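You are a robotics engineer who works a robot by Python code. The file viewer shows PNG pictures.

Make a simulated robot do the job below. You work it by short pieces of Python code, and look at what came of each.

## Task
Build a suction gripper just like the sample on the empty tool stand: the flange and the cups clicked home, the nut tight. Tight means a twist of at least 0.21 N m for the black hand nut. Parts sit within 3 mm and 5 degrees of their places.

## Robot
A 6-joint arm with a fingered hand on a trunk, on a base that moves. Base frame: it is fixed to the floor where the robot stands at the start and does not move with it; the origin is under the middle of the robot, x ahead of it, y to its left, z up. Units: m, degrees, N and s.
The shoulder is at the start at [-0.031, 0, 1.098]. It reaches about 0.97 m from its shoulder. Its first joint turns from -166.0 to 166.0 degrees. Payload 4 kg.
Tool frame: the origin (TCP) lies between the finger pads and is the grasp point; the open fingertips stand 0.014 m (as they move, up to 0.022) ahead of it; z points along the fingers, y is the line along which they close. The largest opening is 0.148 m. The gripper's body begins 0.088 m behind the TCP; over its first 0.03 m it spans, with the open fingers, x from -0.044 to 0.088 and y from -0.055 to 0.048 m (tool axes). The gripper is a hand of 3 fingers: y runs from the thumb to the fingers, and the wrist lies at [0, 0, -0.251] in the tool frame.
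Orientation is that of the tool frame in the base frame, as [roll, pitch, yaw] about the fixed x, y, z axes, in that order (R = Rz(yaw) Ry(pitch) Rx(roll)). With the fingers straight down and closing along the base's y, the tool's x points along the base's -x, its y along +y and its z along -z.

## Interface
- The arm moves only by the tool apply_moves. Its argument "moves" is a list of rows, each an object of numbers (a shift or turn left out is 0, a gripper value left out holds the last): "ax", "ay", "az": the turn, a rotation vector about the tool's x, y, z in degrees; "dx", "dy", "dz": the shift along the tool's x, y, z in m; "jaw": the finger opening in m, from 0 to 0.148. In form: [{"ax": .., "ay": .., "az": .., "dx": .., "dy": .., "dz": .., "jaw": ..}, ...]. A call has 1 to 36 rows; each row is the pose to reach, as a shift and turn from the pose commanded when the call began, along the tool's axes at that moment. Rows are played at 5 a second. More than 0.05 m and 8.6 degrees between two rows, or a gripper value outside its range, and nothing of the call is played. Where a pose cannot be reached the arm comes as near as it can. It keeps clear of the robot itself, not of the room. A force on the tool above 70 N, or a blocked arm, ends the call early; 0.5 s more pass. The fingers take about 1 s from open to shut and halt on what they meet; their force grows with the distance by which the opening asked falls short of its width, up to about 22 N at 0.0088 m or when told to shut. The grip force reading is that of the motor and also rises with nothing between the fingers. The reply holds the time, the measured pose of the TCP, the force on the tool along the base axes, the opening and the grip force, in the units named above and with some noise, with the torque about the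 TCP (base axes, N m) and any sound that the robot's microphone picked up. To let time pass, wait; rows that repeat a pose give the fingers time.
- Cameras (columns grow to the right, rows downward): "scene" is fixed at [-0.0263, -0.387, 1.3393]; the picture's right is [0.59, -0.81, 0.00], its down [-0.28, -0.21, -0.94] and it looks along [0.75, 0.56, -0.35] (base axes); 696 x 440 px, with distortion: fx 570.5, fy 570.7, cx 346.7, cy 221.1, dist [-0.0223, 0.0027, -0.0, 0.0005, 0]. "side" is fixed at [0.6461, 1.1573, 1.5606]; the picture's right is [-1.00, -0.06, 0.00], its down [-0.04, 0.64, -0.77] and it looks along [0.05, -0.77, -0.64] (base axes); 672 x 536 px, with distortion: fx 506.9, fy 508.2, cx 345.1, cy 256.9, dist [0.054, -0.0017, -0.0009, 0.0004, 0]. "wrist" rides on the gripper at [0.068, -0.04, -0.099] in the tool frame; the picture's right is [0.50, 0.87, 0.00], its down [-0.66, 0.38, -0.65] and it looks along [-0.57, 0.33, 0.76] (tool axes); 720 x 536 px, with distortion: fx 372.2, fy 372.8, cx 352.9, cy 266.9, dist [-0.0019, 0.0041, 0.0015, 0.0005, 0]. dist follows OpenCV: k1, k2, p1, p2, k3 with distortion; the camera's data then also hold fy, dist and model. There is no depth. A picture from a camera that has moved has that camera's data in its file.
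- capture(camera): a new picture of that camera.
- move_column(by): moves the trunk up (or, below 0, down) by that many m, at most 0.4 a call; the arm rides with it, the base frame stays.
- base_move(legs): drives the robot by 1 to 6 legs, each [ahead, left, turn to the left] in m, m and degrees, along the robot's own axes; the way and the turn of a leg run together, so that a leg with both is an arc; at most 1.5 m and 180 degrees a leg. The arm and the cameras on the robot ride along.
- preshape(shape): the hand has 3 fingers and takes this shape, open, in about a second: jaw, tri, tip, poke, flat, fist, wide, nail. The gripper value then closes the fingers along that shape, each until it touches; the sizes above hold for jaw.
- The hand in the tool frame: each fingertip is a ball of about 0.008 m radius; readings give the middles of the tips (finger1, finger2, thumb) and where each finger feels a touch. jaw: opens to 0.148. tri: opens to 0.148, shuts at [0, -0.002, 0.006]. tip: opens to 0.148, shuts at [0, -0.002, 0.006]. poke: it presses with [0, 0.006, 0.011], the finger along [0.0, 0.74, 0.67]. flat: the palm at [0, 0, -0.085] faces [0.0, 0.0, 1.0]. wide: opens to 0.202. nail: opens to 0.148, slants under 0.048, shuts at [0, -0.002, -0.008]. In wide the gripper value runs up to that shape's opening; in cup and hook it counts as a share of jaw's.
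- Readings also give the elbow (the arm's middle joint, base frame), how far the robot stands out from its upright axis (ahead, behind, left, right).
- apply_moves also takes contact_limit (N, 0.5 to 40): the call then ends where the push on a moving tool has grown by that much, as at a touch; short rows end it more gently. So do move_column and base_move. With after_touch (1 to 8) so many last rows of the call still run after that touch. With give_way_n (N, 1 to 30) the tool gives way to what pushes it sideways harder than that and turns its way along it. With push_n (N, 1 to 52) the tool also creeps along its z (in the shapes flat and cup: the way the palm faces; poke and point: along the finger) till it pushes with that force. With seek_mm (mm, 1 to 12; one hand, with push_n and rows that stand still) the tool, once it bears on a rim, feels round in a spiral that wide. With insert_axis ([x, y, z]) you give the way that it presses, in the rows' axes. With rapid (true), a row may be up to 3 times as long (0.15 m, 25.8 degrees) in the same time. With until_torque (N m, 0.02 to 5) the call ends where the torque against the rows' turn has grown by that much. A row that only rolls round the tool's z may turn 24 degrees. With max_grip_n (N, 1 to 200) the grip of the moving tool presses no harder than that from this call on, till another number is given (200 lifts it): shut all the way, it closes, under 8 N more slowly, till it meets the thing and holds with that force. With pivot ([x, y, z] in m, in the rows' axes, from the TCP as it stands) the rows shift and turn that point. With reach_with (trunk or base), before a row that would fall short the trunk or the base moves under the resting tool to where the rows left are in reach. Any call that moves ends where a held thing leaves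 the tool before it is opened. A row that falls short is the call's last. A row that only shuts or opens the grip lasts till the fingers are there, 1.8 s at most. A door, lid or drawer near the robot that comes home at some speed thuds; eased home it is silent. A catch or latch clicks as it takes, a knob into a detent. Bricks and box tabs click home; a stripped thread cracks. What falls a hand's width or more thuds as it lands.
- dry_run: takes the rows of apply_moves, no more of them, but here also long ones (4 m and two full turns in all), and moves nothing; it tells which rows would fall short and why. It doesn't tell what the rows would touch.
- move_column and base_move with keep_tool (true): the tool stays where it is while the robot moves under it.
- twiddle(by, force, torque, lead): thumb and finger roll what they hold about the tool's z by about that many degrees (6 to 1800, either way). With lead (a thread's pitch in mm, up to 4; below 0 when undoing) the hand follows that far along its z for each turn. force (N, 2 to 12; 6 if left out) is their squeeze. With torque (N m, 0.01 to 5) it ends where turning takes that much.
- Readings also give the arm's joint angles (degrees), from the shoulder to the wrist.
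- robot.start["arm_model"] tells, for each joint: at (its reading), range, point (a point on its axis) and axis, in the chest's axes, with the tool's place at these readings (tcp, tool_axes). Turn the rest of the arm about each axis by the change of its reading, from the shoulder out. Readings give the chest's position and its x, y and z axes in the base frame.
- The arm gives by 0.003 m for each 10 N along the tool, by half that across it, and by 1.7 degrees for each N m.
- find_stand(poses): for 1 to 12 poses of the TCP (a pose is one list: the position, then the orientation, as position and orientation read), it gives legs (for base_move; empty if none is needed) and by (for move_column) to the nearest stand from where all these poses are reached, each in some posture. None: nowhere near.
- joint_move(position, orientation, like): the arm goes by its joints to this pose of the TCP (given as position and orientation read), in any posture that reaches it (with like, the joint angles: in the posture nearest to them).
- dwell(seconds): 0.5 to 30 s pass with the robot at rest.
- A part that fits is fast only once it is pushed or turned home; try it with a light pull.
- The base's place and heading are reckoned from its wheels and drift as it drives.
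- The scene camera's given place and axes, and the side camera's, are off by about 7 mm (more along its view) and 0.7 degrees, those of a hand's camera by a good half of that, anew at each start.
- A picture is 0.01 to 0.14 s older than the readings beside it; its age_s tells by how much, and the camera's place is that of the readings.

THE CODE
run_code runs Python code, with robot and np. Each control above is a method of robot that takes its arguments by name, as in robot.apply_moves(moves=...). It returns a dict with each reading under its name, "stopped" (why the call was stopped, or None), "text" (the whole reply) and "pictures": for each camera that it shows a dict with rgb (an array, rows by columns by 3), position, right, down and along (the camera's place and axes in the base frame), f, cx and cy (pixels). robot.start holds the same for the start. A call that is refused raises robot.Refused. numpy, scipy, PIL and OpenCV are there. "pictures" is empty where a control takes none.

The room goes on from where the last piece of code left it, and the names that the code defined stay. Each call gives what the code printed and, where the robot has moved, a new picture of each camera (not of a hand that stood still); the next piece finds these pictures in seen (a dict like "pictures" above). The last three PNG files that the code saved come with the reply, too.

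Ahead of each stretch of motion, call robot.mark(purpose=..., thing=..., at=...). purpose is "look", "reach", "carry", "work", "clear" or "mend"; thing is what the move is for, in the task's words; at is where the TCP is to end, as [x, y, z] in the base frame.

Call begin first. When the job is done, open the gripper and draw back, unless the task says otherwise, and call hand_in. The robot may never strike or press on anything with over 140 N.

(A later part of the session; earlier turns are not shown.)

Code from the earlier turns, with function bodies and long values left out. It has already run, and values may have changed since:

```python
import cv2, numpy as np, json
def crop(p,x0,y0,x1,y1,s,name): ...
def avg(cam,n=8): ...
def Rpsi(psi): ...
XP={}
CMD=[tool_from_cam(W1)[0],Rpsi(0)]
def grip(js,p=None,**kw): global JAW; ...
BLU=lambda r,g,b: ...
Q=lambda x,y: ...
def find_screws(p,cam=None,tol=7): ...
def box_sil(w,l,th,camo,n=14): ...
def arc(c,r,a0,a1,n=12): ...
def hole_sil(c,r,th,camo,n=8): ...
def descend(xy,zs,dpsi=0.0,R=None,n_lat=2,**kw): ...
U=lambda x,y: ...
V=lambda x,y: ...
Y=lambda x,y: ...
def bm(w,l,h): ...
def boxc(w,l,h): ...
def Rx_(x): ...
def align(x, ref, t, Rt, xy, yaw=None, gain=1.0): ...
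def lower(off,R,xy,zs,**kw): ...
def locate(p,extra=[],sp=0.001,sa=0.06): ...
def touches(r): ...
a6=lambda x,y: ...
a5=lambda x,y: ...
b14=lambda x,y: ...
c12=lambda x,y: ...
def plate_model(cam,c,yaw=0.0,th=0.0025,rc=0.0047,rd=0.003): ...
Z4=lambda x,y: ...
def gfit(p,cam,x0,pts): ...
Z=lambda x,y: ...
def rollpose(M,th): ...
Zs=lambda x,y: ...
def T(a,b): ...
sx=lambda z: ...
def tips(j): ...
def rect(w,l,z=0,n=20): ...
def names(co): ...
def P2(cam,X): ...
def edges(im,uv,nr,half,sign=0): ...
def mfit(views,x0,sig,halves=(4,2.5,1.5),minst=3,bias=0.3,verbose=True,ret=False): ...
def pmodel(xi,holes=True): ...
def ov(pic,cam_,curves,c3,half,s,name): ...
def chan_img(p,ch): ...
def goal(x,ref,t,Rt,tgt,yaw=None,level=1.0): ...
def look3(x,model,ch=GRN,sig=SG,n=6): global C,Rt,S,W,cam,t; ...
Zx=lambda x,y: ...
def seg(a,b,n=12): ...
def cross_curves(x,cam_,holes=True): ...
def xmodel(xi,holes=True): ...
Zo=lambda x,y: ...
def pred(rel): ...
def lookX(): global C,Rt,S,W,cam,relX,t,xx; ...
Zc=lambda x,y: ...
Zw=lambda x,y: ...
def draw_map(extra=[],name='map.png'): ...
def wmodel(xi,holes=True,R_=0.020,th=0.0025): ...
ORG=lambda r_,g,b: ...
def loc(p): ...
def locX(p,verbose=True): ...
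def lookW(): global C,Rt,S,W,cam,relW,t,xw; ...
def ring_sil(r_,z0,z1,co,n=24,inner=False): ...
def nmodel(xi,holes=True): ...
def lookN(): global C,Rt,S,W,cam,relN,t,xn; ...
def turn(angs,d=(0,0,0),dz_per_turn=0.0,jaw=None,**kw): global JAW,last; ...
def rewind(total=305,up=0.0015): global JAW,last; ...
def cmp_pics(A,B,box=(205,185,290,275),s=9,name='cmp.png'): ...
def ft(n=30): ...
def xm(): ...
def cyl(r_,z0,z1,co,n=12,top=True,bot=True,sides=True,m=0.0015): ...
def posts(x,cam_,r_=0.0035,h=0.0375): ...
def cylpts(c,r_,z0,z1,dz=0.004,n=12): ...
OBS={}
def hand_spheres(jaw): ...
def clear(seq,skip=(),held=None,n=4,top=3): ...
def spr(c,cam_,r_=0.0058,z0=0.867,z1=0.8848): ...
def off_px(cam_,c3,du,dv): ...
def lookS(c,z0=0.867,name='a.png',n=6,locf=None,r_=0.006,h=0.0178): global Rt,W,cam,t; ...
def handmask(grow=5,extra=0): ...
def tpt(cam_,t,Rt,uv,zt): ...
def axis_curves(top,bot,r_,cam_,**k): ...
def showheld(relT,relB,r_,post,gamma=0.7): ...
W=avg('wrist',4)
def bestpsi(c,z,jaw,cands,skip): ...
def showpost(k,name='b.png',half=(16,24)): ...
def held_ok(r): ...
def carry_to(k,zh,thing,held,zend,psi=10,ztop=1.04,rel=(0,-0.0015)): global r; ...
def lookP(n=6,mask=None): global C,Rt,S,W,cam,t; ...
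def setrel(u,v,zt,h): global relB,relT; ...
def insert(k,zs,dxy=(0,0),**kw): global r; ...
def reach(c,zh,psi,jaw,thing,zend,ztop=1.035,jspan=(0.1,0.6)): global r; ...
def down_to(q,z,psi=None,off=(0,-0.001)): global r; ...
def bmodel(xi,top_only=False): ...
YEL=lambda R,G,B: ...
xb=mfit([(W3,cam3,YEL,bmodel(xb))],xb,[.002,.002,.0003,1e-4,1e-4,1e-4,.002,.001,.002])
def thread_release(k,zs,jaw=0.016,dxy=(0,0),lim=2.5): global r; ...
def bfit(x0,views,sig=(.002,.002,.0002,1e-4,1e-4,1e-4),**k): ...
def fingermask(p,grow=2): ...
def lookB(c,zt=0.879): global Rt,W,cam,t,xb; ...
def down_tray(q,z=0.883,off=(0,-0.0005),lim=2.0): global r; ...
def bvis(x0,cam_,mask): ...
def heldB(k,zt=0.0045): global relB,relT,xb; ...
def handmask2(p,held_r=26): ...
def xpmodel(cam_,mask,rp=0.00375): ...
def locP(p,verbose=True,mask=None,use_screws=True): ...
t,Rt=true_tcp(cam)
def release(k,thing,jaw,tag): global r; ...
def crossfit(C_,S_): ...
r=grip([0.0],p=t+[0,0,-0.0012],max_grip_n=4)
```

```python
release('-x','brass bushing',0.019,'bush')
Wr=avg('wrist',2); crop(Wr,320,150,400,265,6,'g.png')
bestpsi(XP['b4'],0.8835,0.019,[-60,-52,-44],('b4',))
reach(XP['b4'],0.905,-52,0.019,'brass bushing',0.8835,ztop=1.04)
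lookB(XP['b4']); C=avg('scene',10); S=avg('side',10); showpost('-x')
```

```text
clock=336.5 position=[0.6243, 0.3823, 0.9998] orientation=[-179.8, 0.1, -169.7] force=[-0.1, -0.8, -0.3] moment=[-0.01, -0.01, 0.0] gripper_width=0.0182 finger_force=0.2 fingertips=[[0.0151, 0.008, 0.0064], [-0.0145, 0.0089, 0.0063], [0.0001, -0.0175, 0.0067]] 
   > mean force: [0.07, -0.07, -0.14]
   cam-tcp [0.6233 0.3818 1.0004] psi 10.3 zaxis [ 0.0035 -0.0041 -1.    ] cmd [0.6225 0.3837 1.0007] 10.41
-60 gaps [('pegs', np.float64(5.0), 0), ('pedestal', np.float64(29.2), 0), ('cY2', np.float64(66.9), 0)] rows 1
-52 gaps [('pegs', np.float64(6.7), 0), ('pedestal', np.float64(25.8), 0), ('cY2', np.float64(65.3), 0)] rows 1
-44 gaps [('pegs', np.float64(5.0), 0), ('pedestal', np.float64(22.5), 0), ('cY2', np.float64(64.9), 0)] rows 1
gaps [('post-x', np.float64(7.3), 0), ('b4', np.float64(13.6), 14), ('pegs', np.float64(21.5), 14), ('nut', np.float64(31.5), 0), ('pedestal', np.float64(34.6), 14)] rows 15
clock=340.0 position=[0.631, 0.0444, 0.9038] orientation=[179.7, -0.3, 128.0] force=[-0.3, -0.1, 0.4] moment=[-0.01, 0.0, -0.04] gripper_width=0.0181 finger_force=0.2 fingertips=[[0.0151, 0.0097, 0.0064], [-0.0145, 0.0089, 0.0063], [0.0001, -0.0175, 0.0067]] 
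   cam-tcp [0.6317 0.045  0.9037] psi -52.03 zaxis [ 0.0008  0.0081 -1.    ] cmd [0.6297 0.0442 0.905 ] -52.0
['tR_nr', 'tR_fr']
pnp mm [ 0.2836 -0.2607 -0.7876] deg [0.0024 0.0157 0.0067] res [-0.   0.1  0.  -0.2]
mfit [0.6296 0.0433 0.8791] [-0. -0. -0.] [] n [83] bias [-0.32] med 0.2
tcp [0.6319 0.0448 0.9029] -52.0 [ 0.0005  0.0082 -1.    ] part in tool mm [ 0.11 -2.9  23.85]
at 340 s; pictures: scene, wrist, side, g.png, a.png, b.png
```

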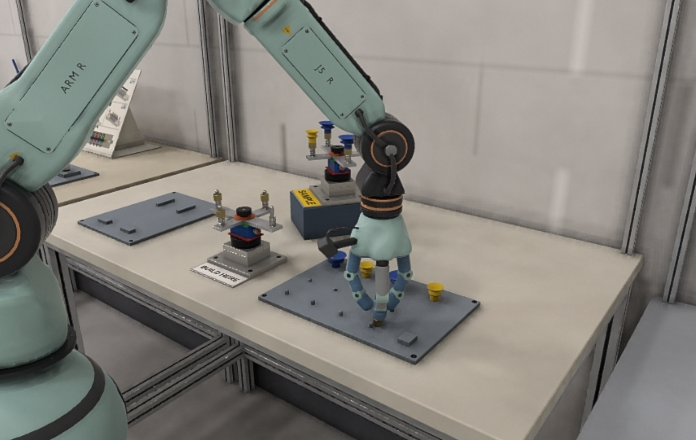

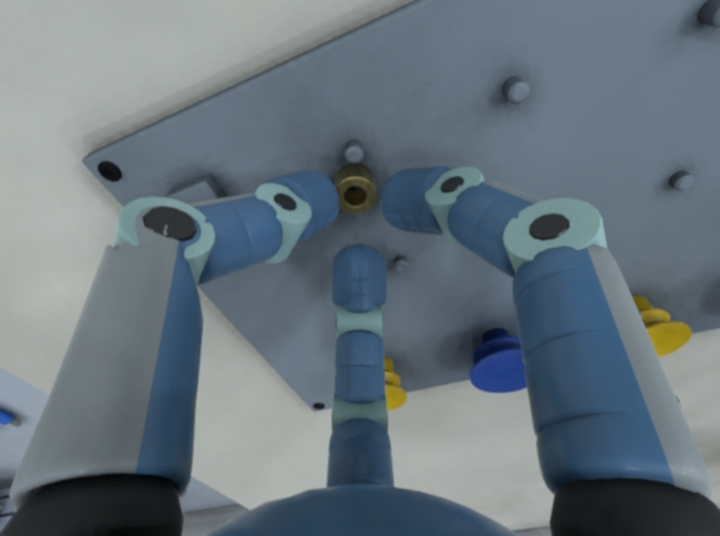

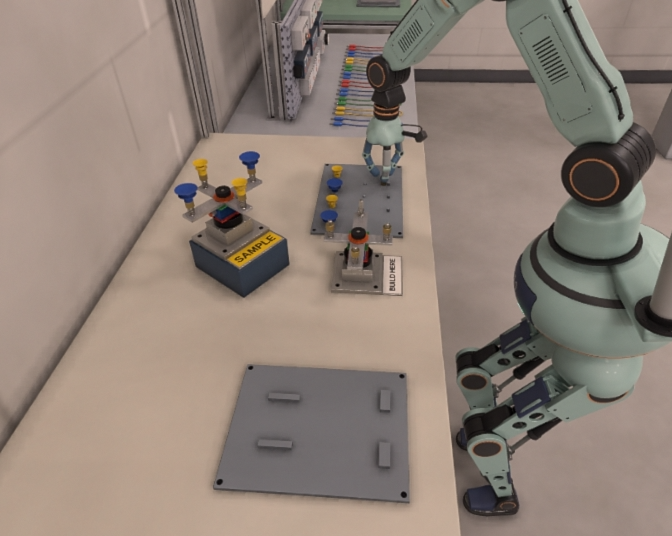

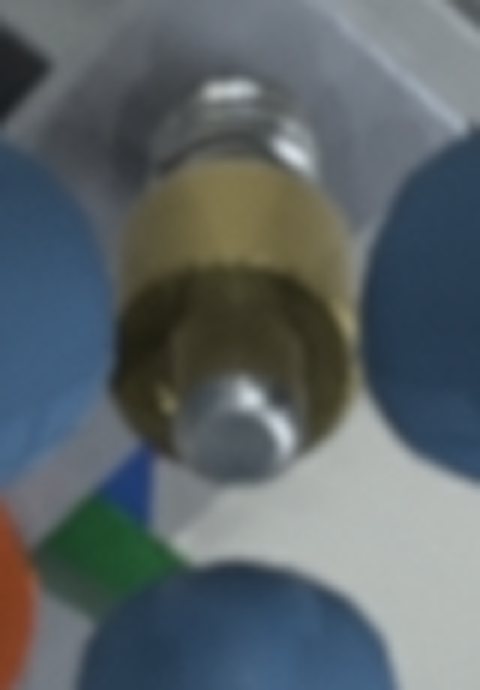

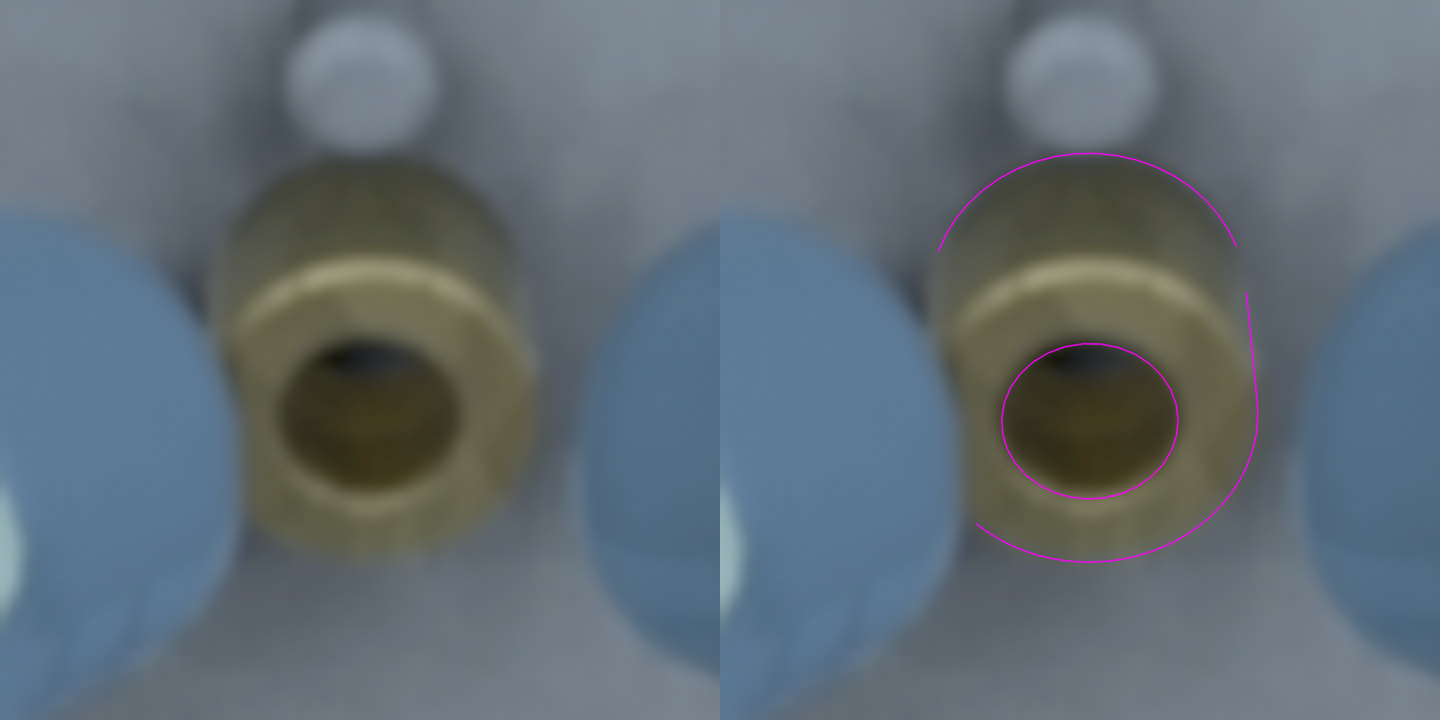

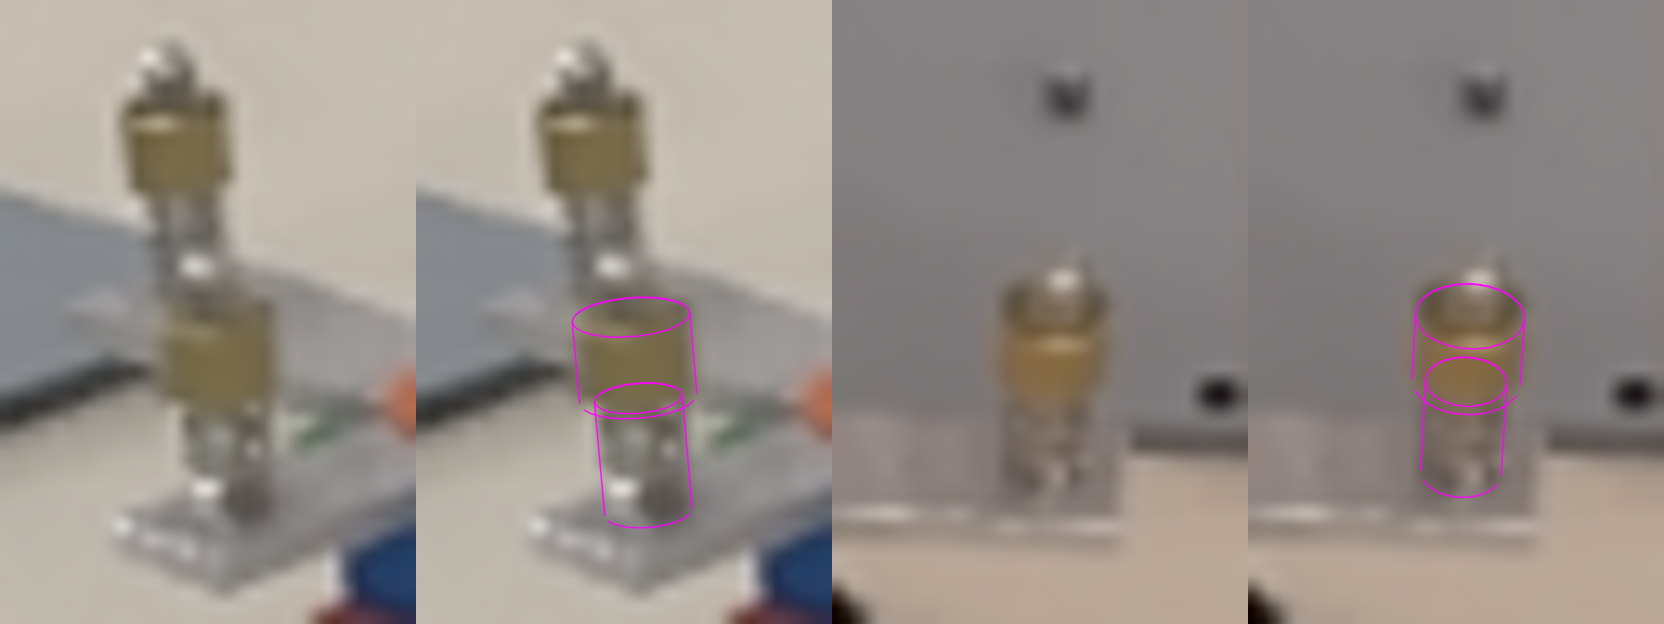

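```python
CMD[0]=t.copy(); CMD[1]=Rt.copy(); R_=Rpsi(-52)
xy=xb[:2]-(R_@np.array([0,-0.0005,0]))[:2]; xy=t[:2]+(xy-t[:2])*0.9
r=descend(xy,[0.898,0.893,0.8885,0.8855,0.8838,0.8828],R=R_,n_lat=2,contact_limit=2.0)
lookB(xb)
```

```text
clock=341.4 position=[0.6294, 0.0428, 0.8853] orientation=[-180.0, 0.2, 128.1] force=[-0.3, 0.6, -0.1] moment=[0.0, 0.01, -0.02] gripper_width=0.0181 finger_force=0.1 fingertips=[[0.0151, 0.0097, 0.0064], [-0.0145, 0.0089, 0.0063], [0.0001, -0.0175, 0.0067]] 
   cam-tcp [0.6301 0.0427 0.8833] psi -52.12 zaxis [-0.0001 -0.0035 -1.    ] cmd [0.6302 0.0437 0.8828] -52.0
['tR_nr', 'tR_fr']
pnp mm [0.3278 0.1447 0.343 ] deg [-0.0011  0.0158  0.0299] res [-0.1  0.1  0.2 -0.2]
mfit [0.6298 0.0432 0.879 ] [ 0. -0. -0.] [] n [60] bias [0.18] med 0.18
tcp [0.6304 0.0429 0.8836] -52.1 [-0.0004 -0.0035 -1.    ] part in tool mm [ 0.6  -0.33  4.59]
at 341 s; pictures: scene, wrist, side, a.png
```

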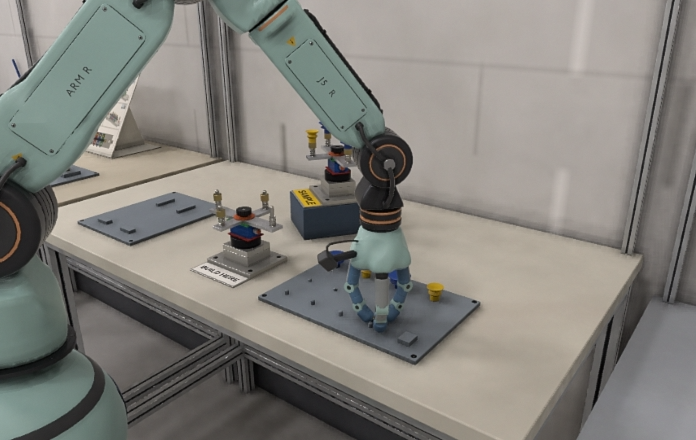

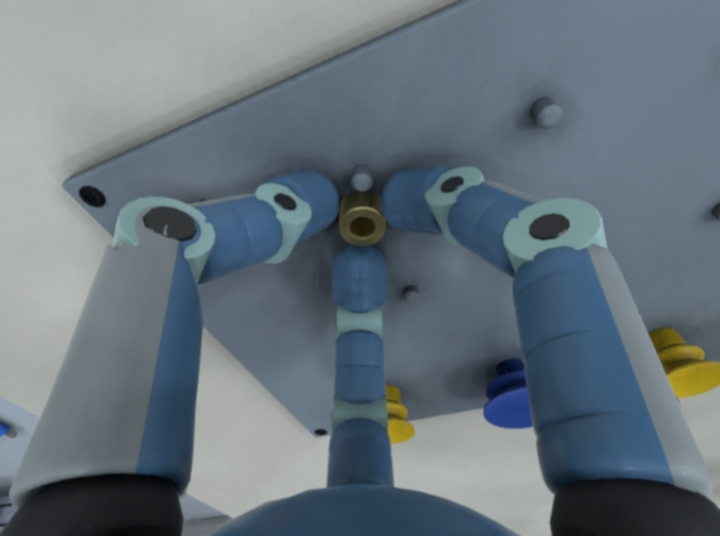

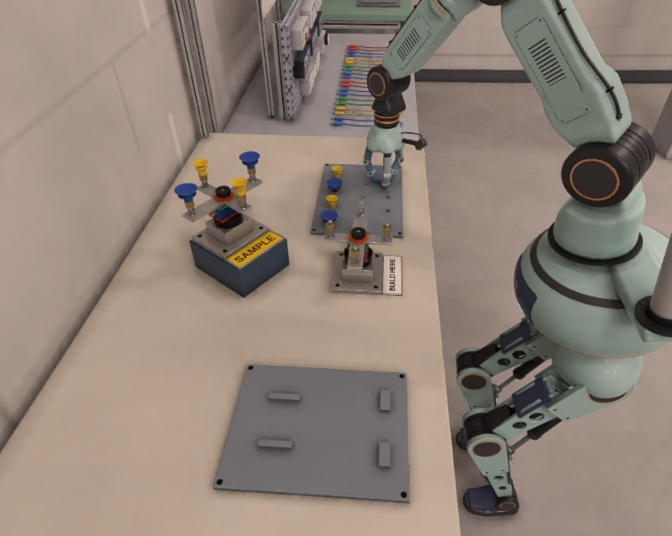

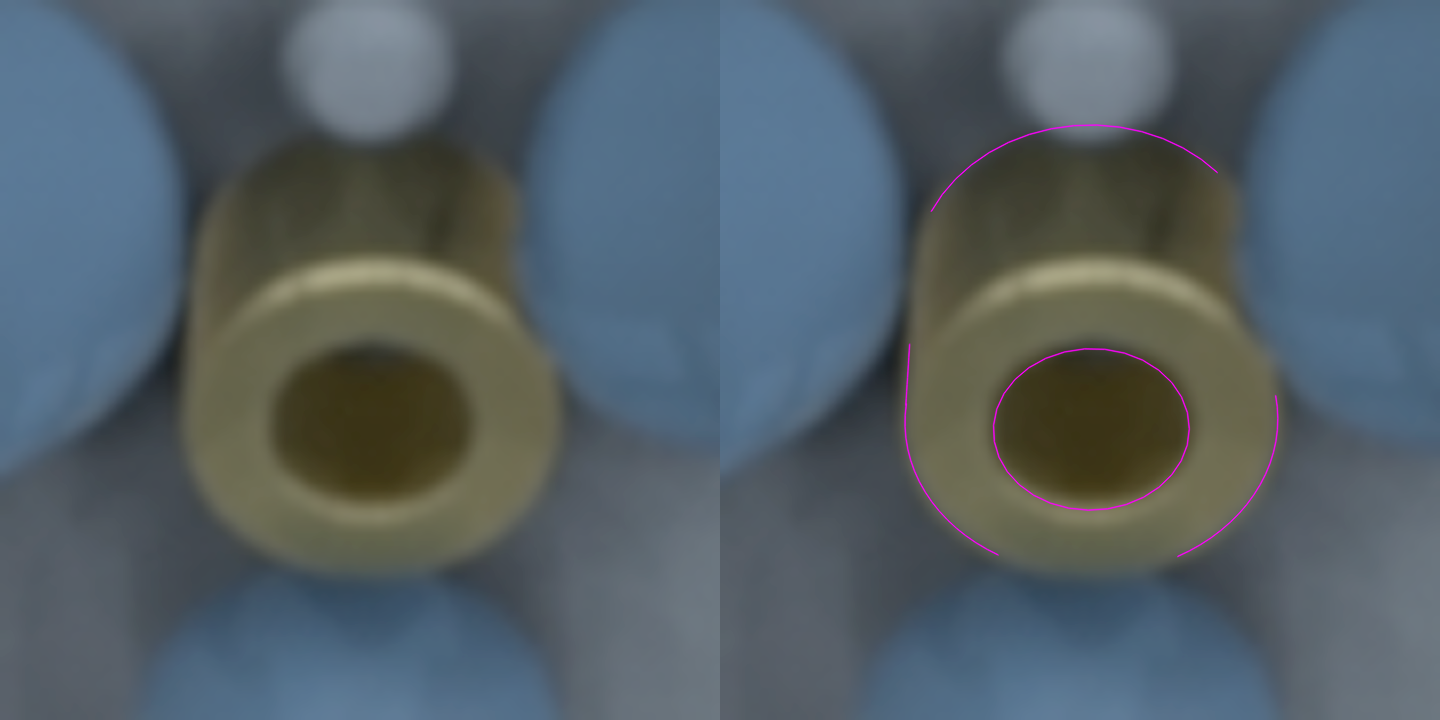

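```python
CMD[0]=t.copy(); CMD[1]=Rt.copy()
r=grip([0.0],p=t+[0,0,-0.0009],max_grip_n=4)
if 'touch' in r and held_ok(r):
    del OBS['b4']
    carry_to('-y',1.016,'brass bushing',(0.008,0.017),1.002,rel=(-0.0008,-0.0005),ztop=1.035)
    lookP(); relT=np.array([-0.0003,0,0.0033]); heldB('-y',0.0033)
```

```text
clock=342.3 position=[0.6301, 0.0421, 0.8821] orientation=[-180.0, 0.2, 128.1] force=[0.1, 0.1, 0.8] moment=[-0.03, 0.02, -0.02] gripper_width=0.0132 finger_force=4.2 fingertips=[[0.0123, 0.0065, 0.0048], [-0.0125, 0.0074, 0.0043], [0.0003, -0.0127, 0.0067]] 
   > touch: [[0.0079, 0.0035, 0.0051], [-0.0072, 0.0035, 0.0049], [0.0006, -0.0086, 0.0067]]
   cam-tcp [0.6295 0.0415 0.8829] psi -52.06 zaxis [-0.0002 -0.0055 -1.    ] cmd [0.6304 0.0429 0.8827] -52.09
gaps [('pegs', np.float64(3.9), 0), ('post-y', np.float64(4.5), 13), ('pedestal', np.float64(28.1), 0), ('cross', np.float64(43.2), 13)] rows 14
clock=345.5 position=[0.6755, 0.3092, 1.0158] orientation=[179.8, -0.1, -170.2] force=[-0.1, -0.6, 0.1] moment=[0.0, 0.02, 0.01] gripper_width=0.0123 finger_force=3.5 fingertips=[[0.0114, 0.007, 0.006], [-0.0111, 0.0068, 0.006], [0.0003, -0.0127, 0.0067]] 
   > touch: [[0.0066, 0.0041, 0.0062], [-0.0079, 0.0025, 0.0065], [0.0005, -0.0067, 0.0055]]
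   cam-tcp [0.6744 0.3068 1.0145] psi 9.82 zaxis [-0.0036  0.0011 -1.    ] cmd [0.6763 0.3075 1.016 ] 10.0
['st_nr', 'tR_fl', 'tL_fr', 'sa_nr', 'sa_nl']
pnp mm [-0.6573  1.8304  1.0046] deg [ 0.0095  0.012  -0.0014] res [ 0.3  0.1 -0.2 -0.1  0.  -0.  -0.1  0.1  0.1 -0.1]
mfit [0.6791 0.3823 0.9529] [-1.55  0.06  0.11] [] n [125] bias [0.21] med 0.14
locP shift mm [ 0.09 -0.18  0.42]
tcp [0.6738 0.3085 1.016 ] 9.8 [-0.0028  0.0012 -1.    ]
mfit [0.6747 0.3082 1.0126] [-0.    0.18 -1.33] [] n [47] bias [-0.11] med 0.19
rel mm [-0.88 -0.46  3.4 ] [-1.19 -0.49 15.39]
bottom [0.675  0.3082 1.0006] off post mm [-2.19  1.1 ] top off [-2.47  1.07]
at 346 s; pictures: scene, wrist, side, o.png, a.png, b.png
```

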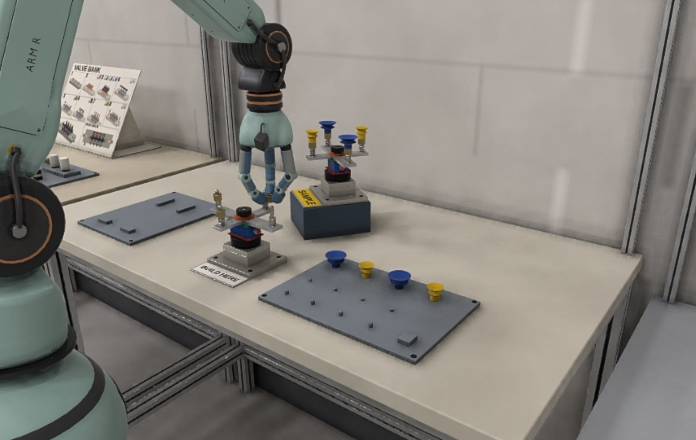

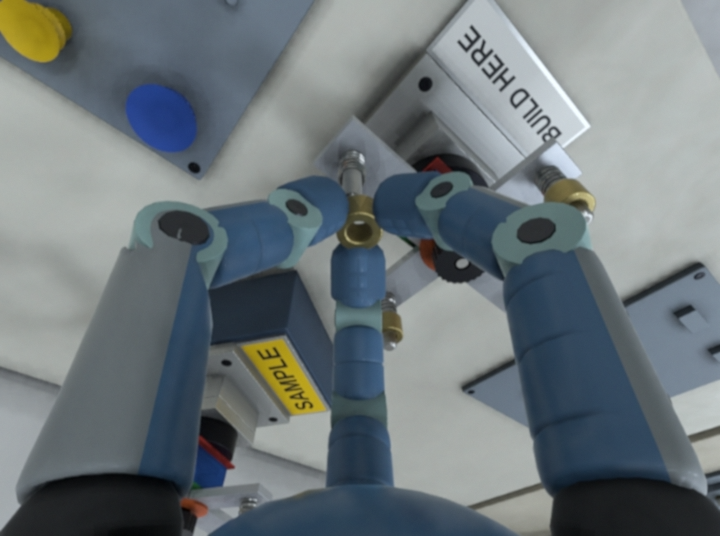

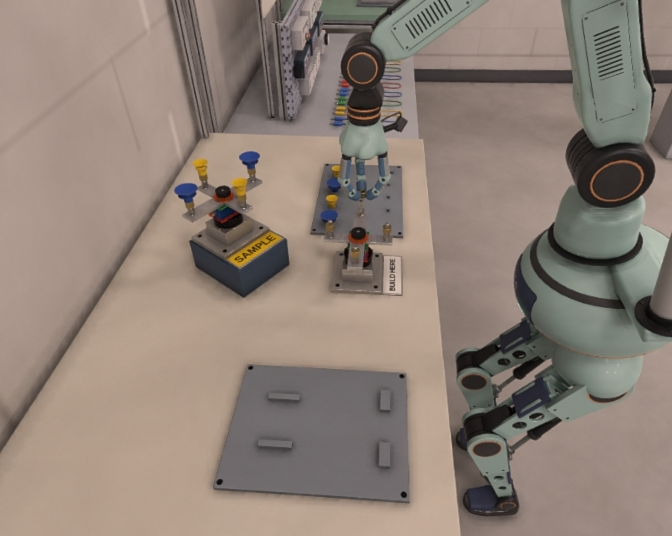

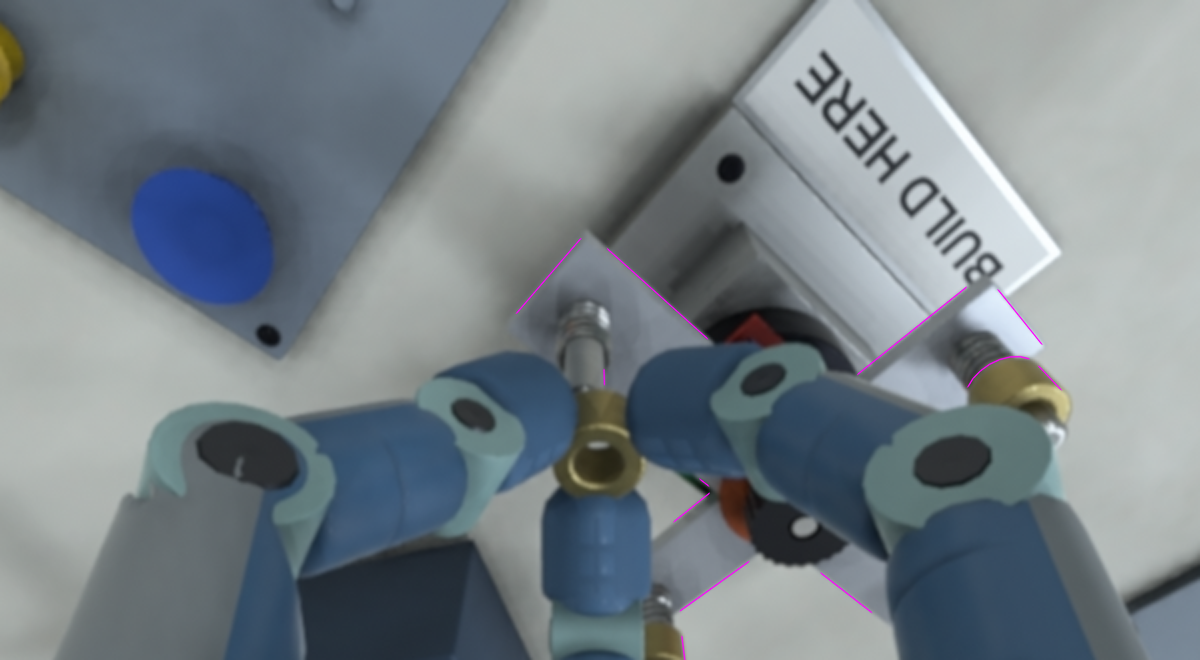

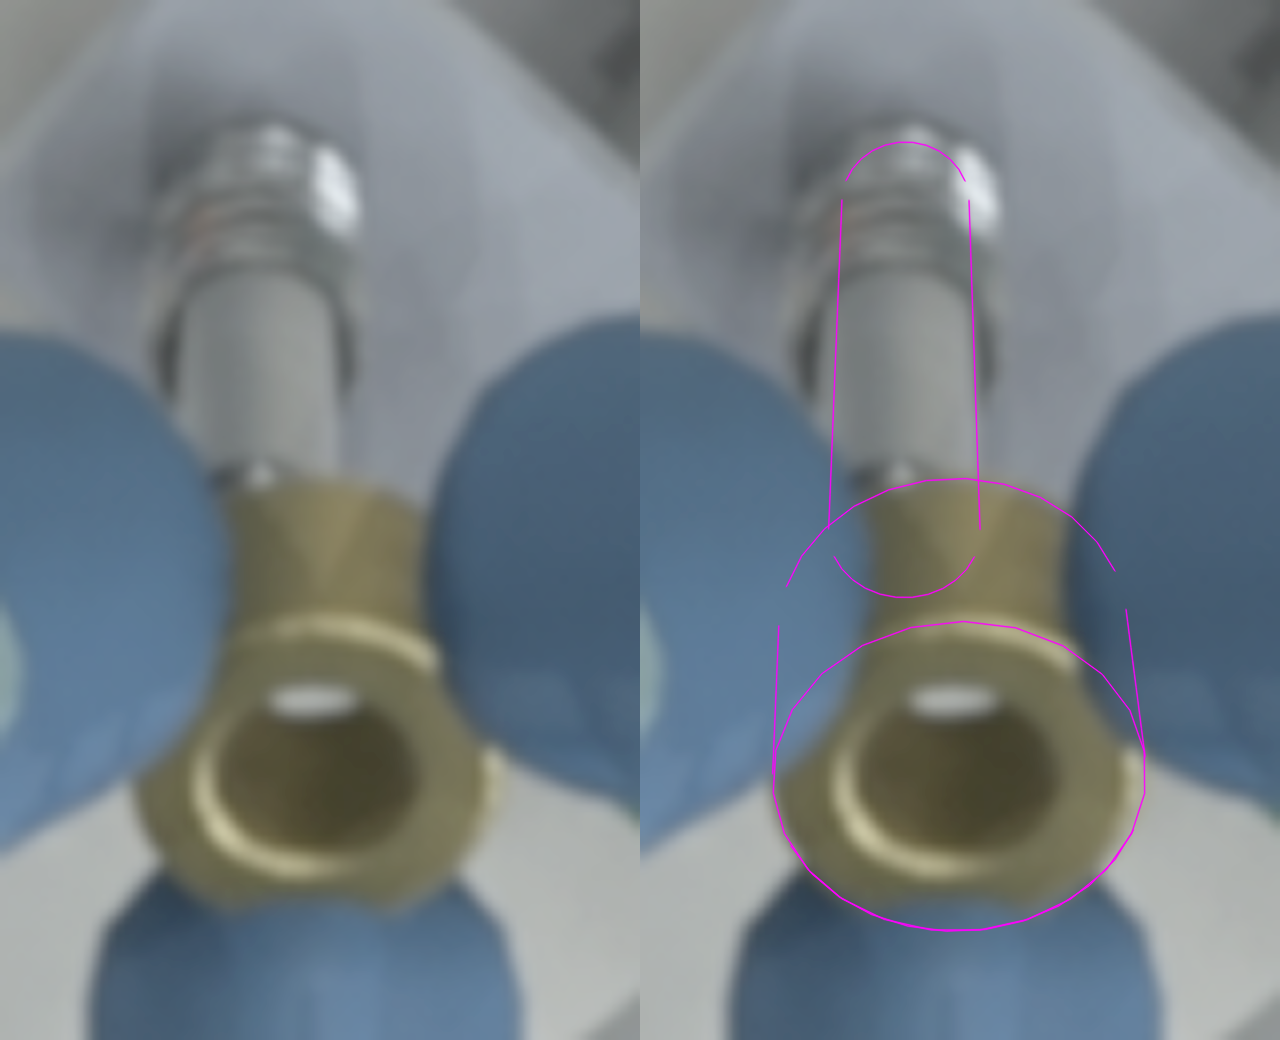

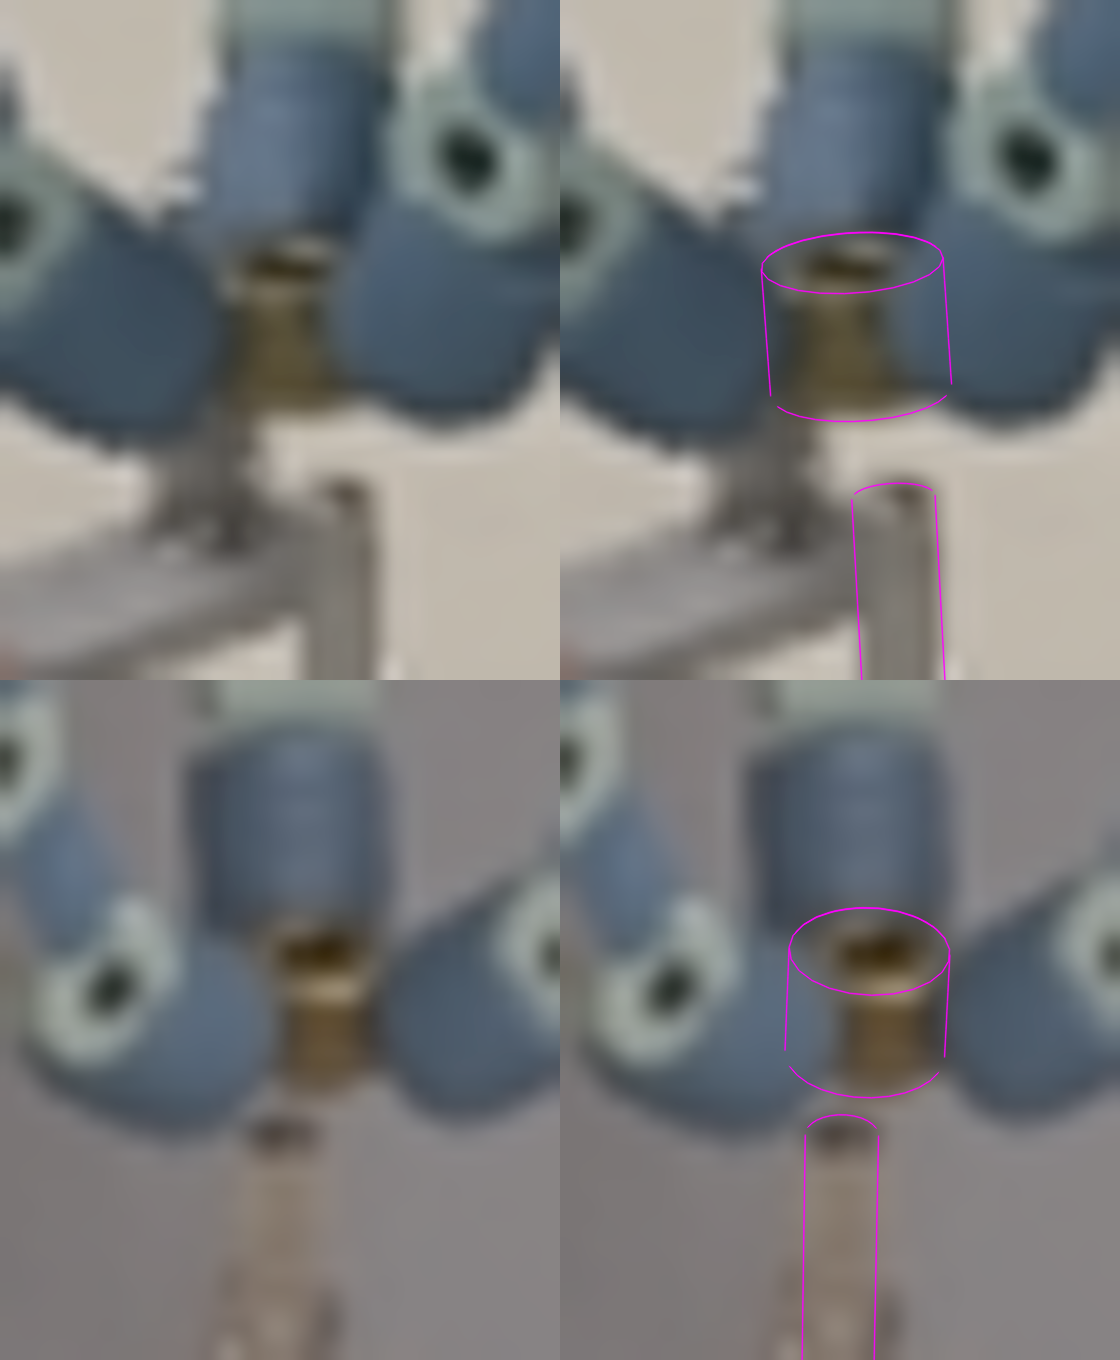

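```python
insert('-y',[1.0135,1.0115,1.0108],dxy=(-0.0007,0.0004))
lookP(); heldB('-y',0.0031)
```

```text
shift mm [ 1.45 -0.69]
clock=346.4 position=[0.6753, 0.3057, 1.01] orientation=[179.7, -0.1, -170.2] force=[-0.3, 0.4, 0.1] moment=[-0.02, -0.03, -0.06] gripper_width=0.0123 finger_force=4.4 fingertips=[[0.0114, 0.007, 0.006], [-0.0111, 0.0068, 0.006], [0.0003, -0.0127, 0.0067]] 
   > touch: [[0.0075, 0.0045, 0.006], [-0.0077, 0.0032, 0.0056], [-0.0002, -0.0073, 0.006]]
   cam-tcp [0.6749 0.3054 1.0104] psi 9.69 zaxis [-0.002   0.0017 -1.    ] cmd [0.6752 0.3078 1.0108] 9.82
['st_nr', 'tR_fl', 'tL_fr', 'sa_nr', 'sa_nl']
pnp mm [-0.8649  1.2726 -0.134 ] deg [0.0025 0.0242 0.0467] res [ 0.   0.1 -0.2  0.   0.3  0.   0.   0.   0.1 -0.2]
mfit [0.6791 0.3825 0.9528] [-1.59  0.02  0.03] [] n [119] bias [0.26] med 0.16
locP shift mm [ 0.13 -0.44  0.48]
tcp [0.6741 0.3062 1.0106] 9.8 [-0.0029  0.0025 -1.    ]
mfit [0.6749 0.3057 1.0075] [-0.    0.85 -1.94] [] n [54] bias [-0.16] med 0.17
rel mm [-0.63 -0.61  3.18] [-1.09 -0.54 15.17]
bottom [0.6753 0.3059 0.9955] off post mm [-1.9  -1.24] top off [-2.31 -1.41]
at 346 s; pictures: scene, wrist, side, o.png, a.png, b.png
```

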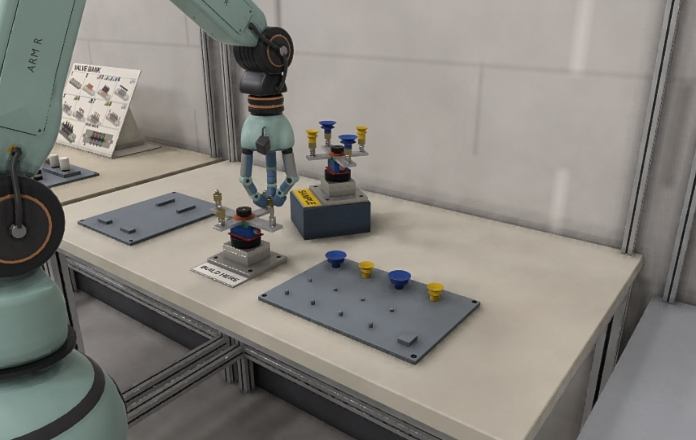

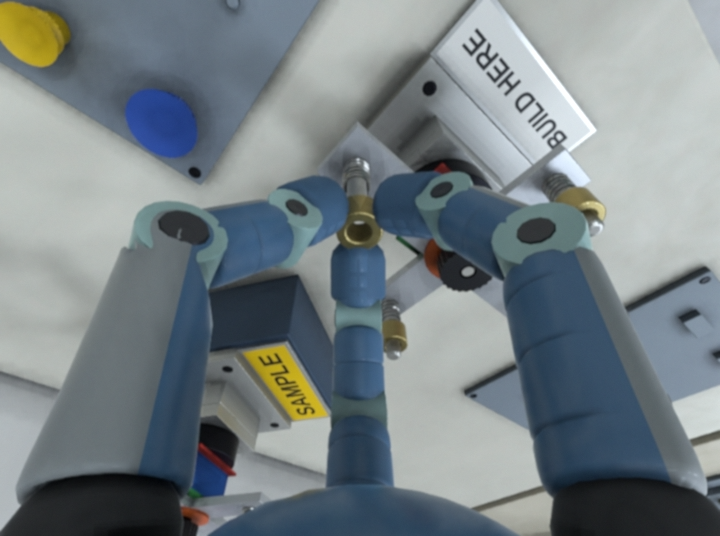

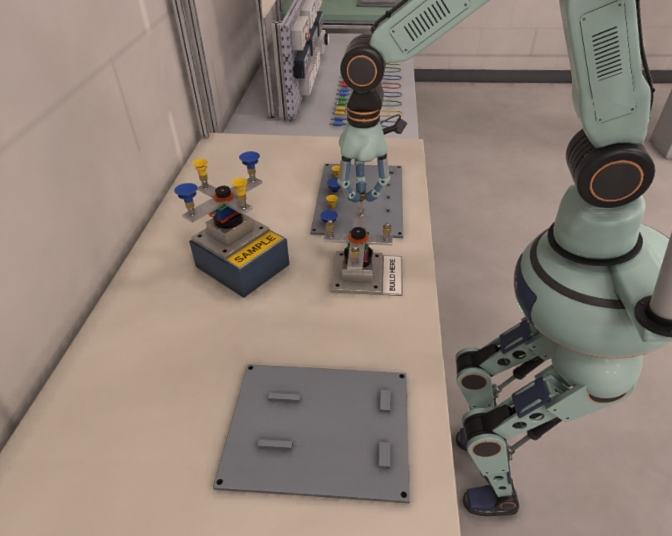

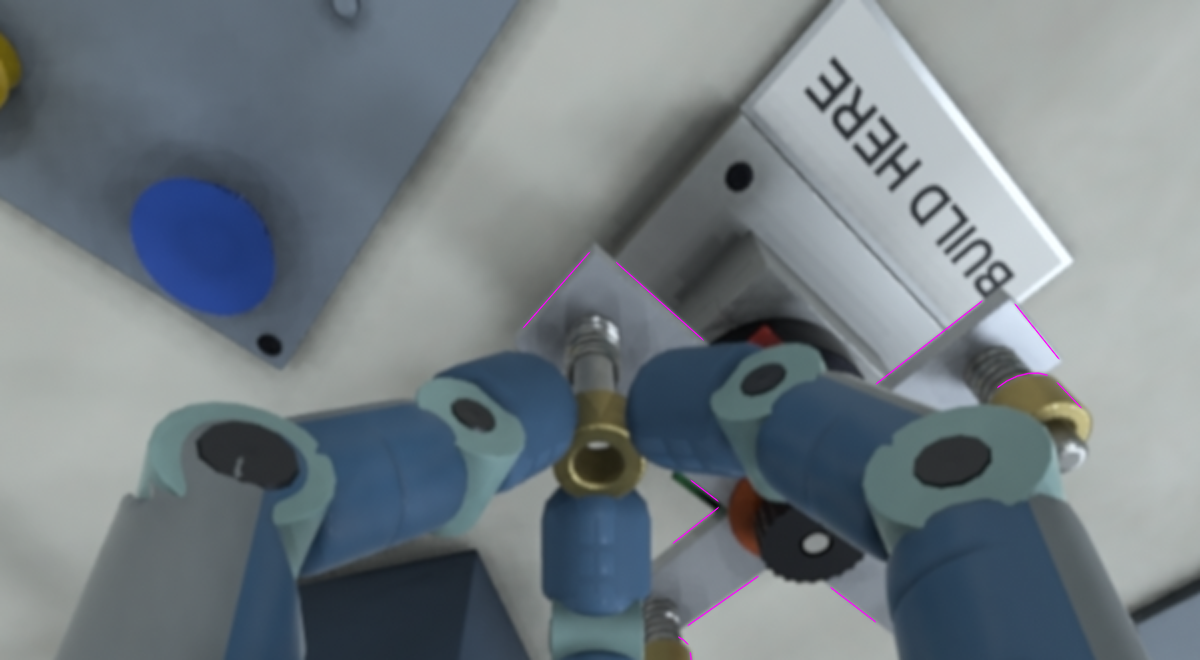

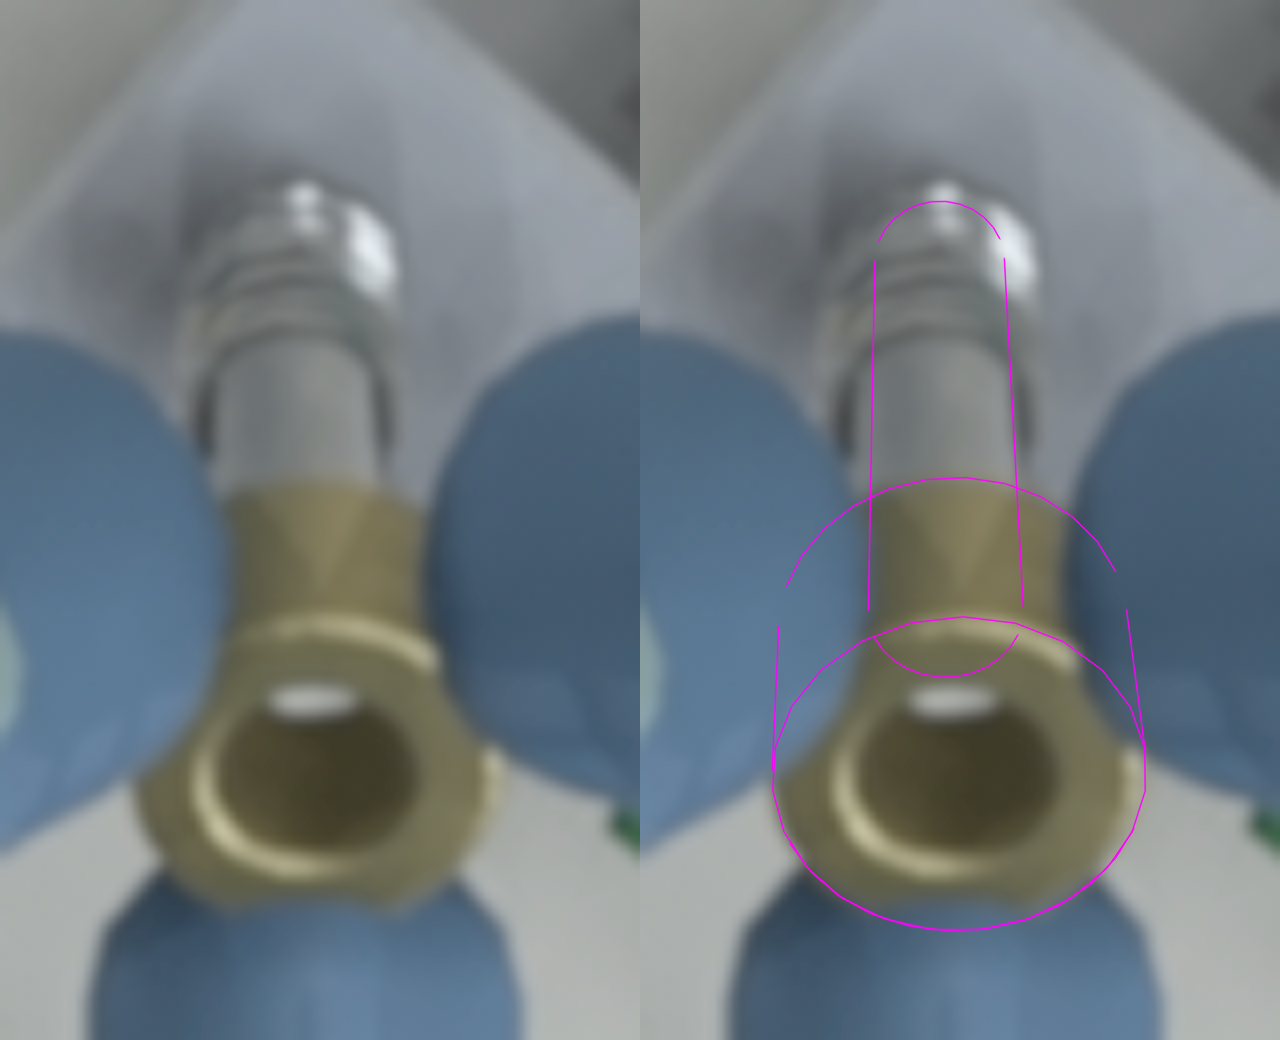

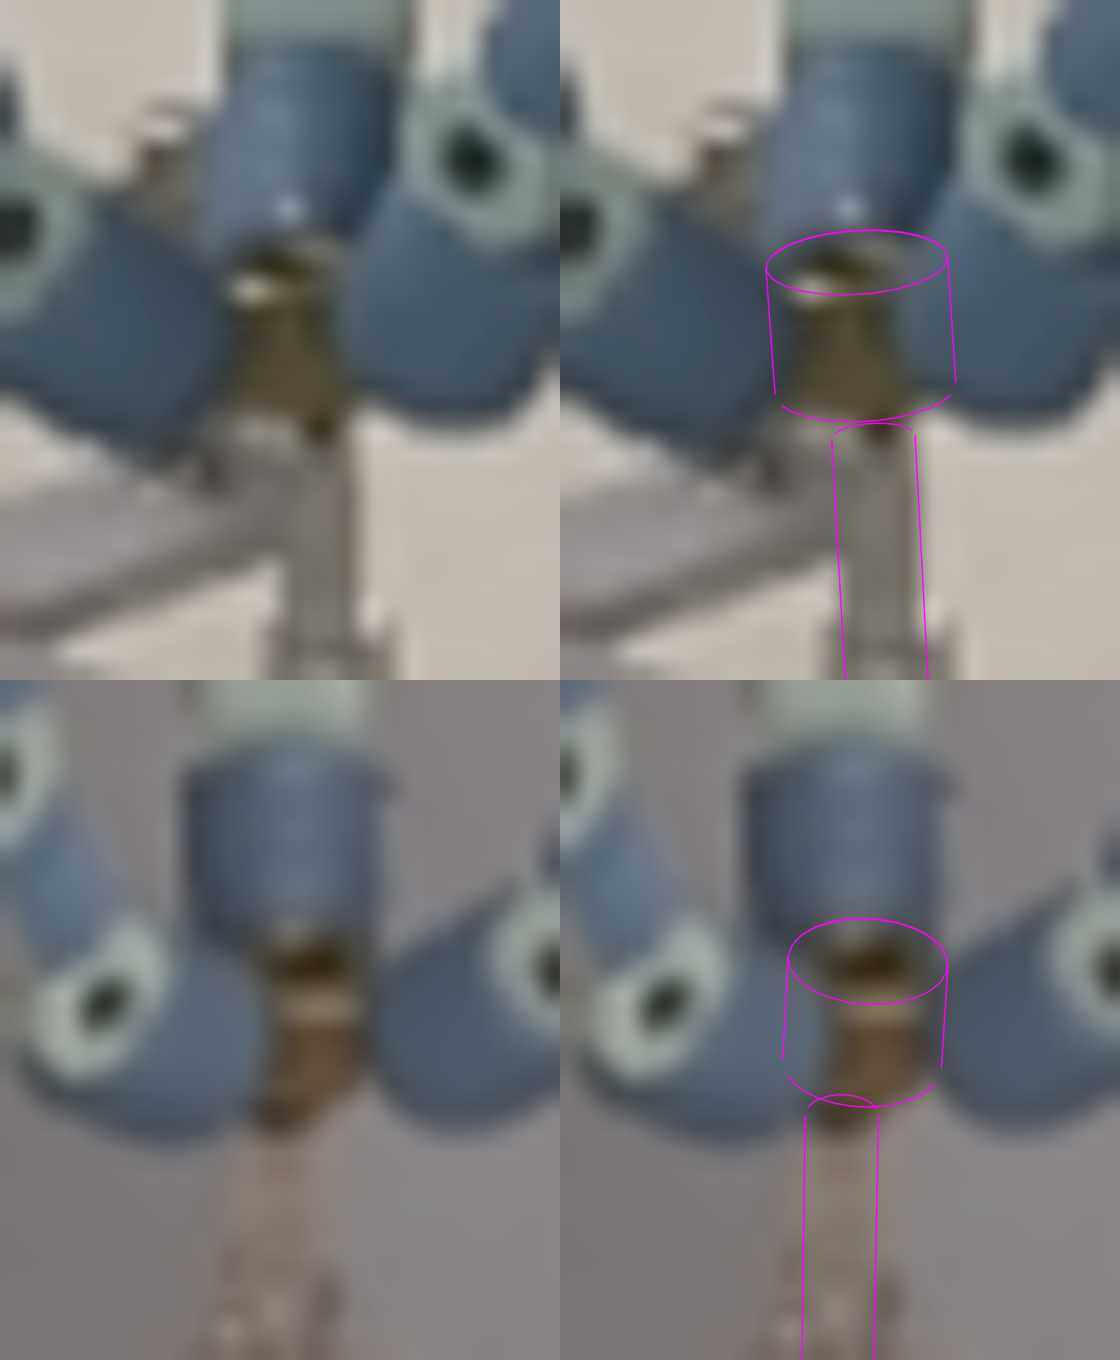

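```python
insert('-y',[1.0102,1.0096],dxy=(0.0002,0.0))
lookP(); heldB('-y',0.0031)
```

```text
shift mm [2.06 1.27]
clock=347.2 position=[0.6785, 0.3073, 1.0103] orientation=[-179.7, 0.2, -170.2] force=[-1.1, -1.8, 0.2] moment=[-0.05, -0.03, 0.05] gripper_width=0.0123 finger_force=4.0 fingertips=[[0.0114, 0.007, 0.006], [-0.0111, 0.0068, 0.006], [0.0003, -0.0127, 0.0067]] 
   > touch: [[0.007, 0.0043, 0.0065], [-0.0081, 0.003, 0.0057], [-0.0005, -0.0071, 0.0063]]
   cam-tcp [0.6769 0.3065 1.0106] psi 9.72 zaxis [ 0.0031 -0.0031 -1.    ] cmd [0.6762 0.3075 1.0096] 9.78
['st_nr', 'tR_fl', 'tL_fr', 'sa_nr', 'sa_nl']
pnp mm [-0.3823  1.6535 -0.2872] deg [-0.0364  0.0229  0.0657] res [ 0.1  0.1 -0.4  0.1  0.1 -0.3  0.1  0.2  0.1 -0.3]
mfit [0.679  0.3824 0.953 ] [-1.6   0.06  0.06] [] n [123] bias [0.24] med 0.15
locP shift mm [ 0.16 -0.26  0.34]
tcp [0.6766 0.3079 1.0106] 9.8 [ 0.0028 -0.0037 -1.    ]
mfit [0.6773 0.3074 1.0074] [-0.    0.87 -2.09] [] n [52] bias [-0.16] med 0.2
rel mm [-0.64 -0.61  3.22] [-1.07 -0.46 15.21]
bottom [0.6778 0.3076 0.9954] off post mm [0.61 0.45] top off [0.17 0.27]
at 347 s; pictures: scene, wrist, side, o.png, a.png, b.png
```

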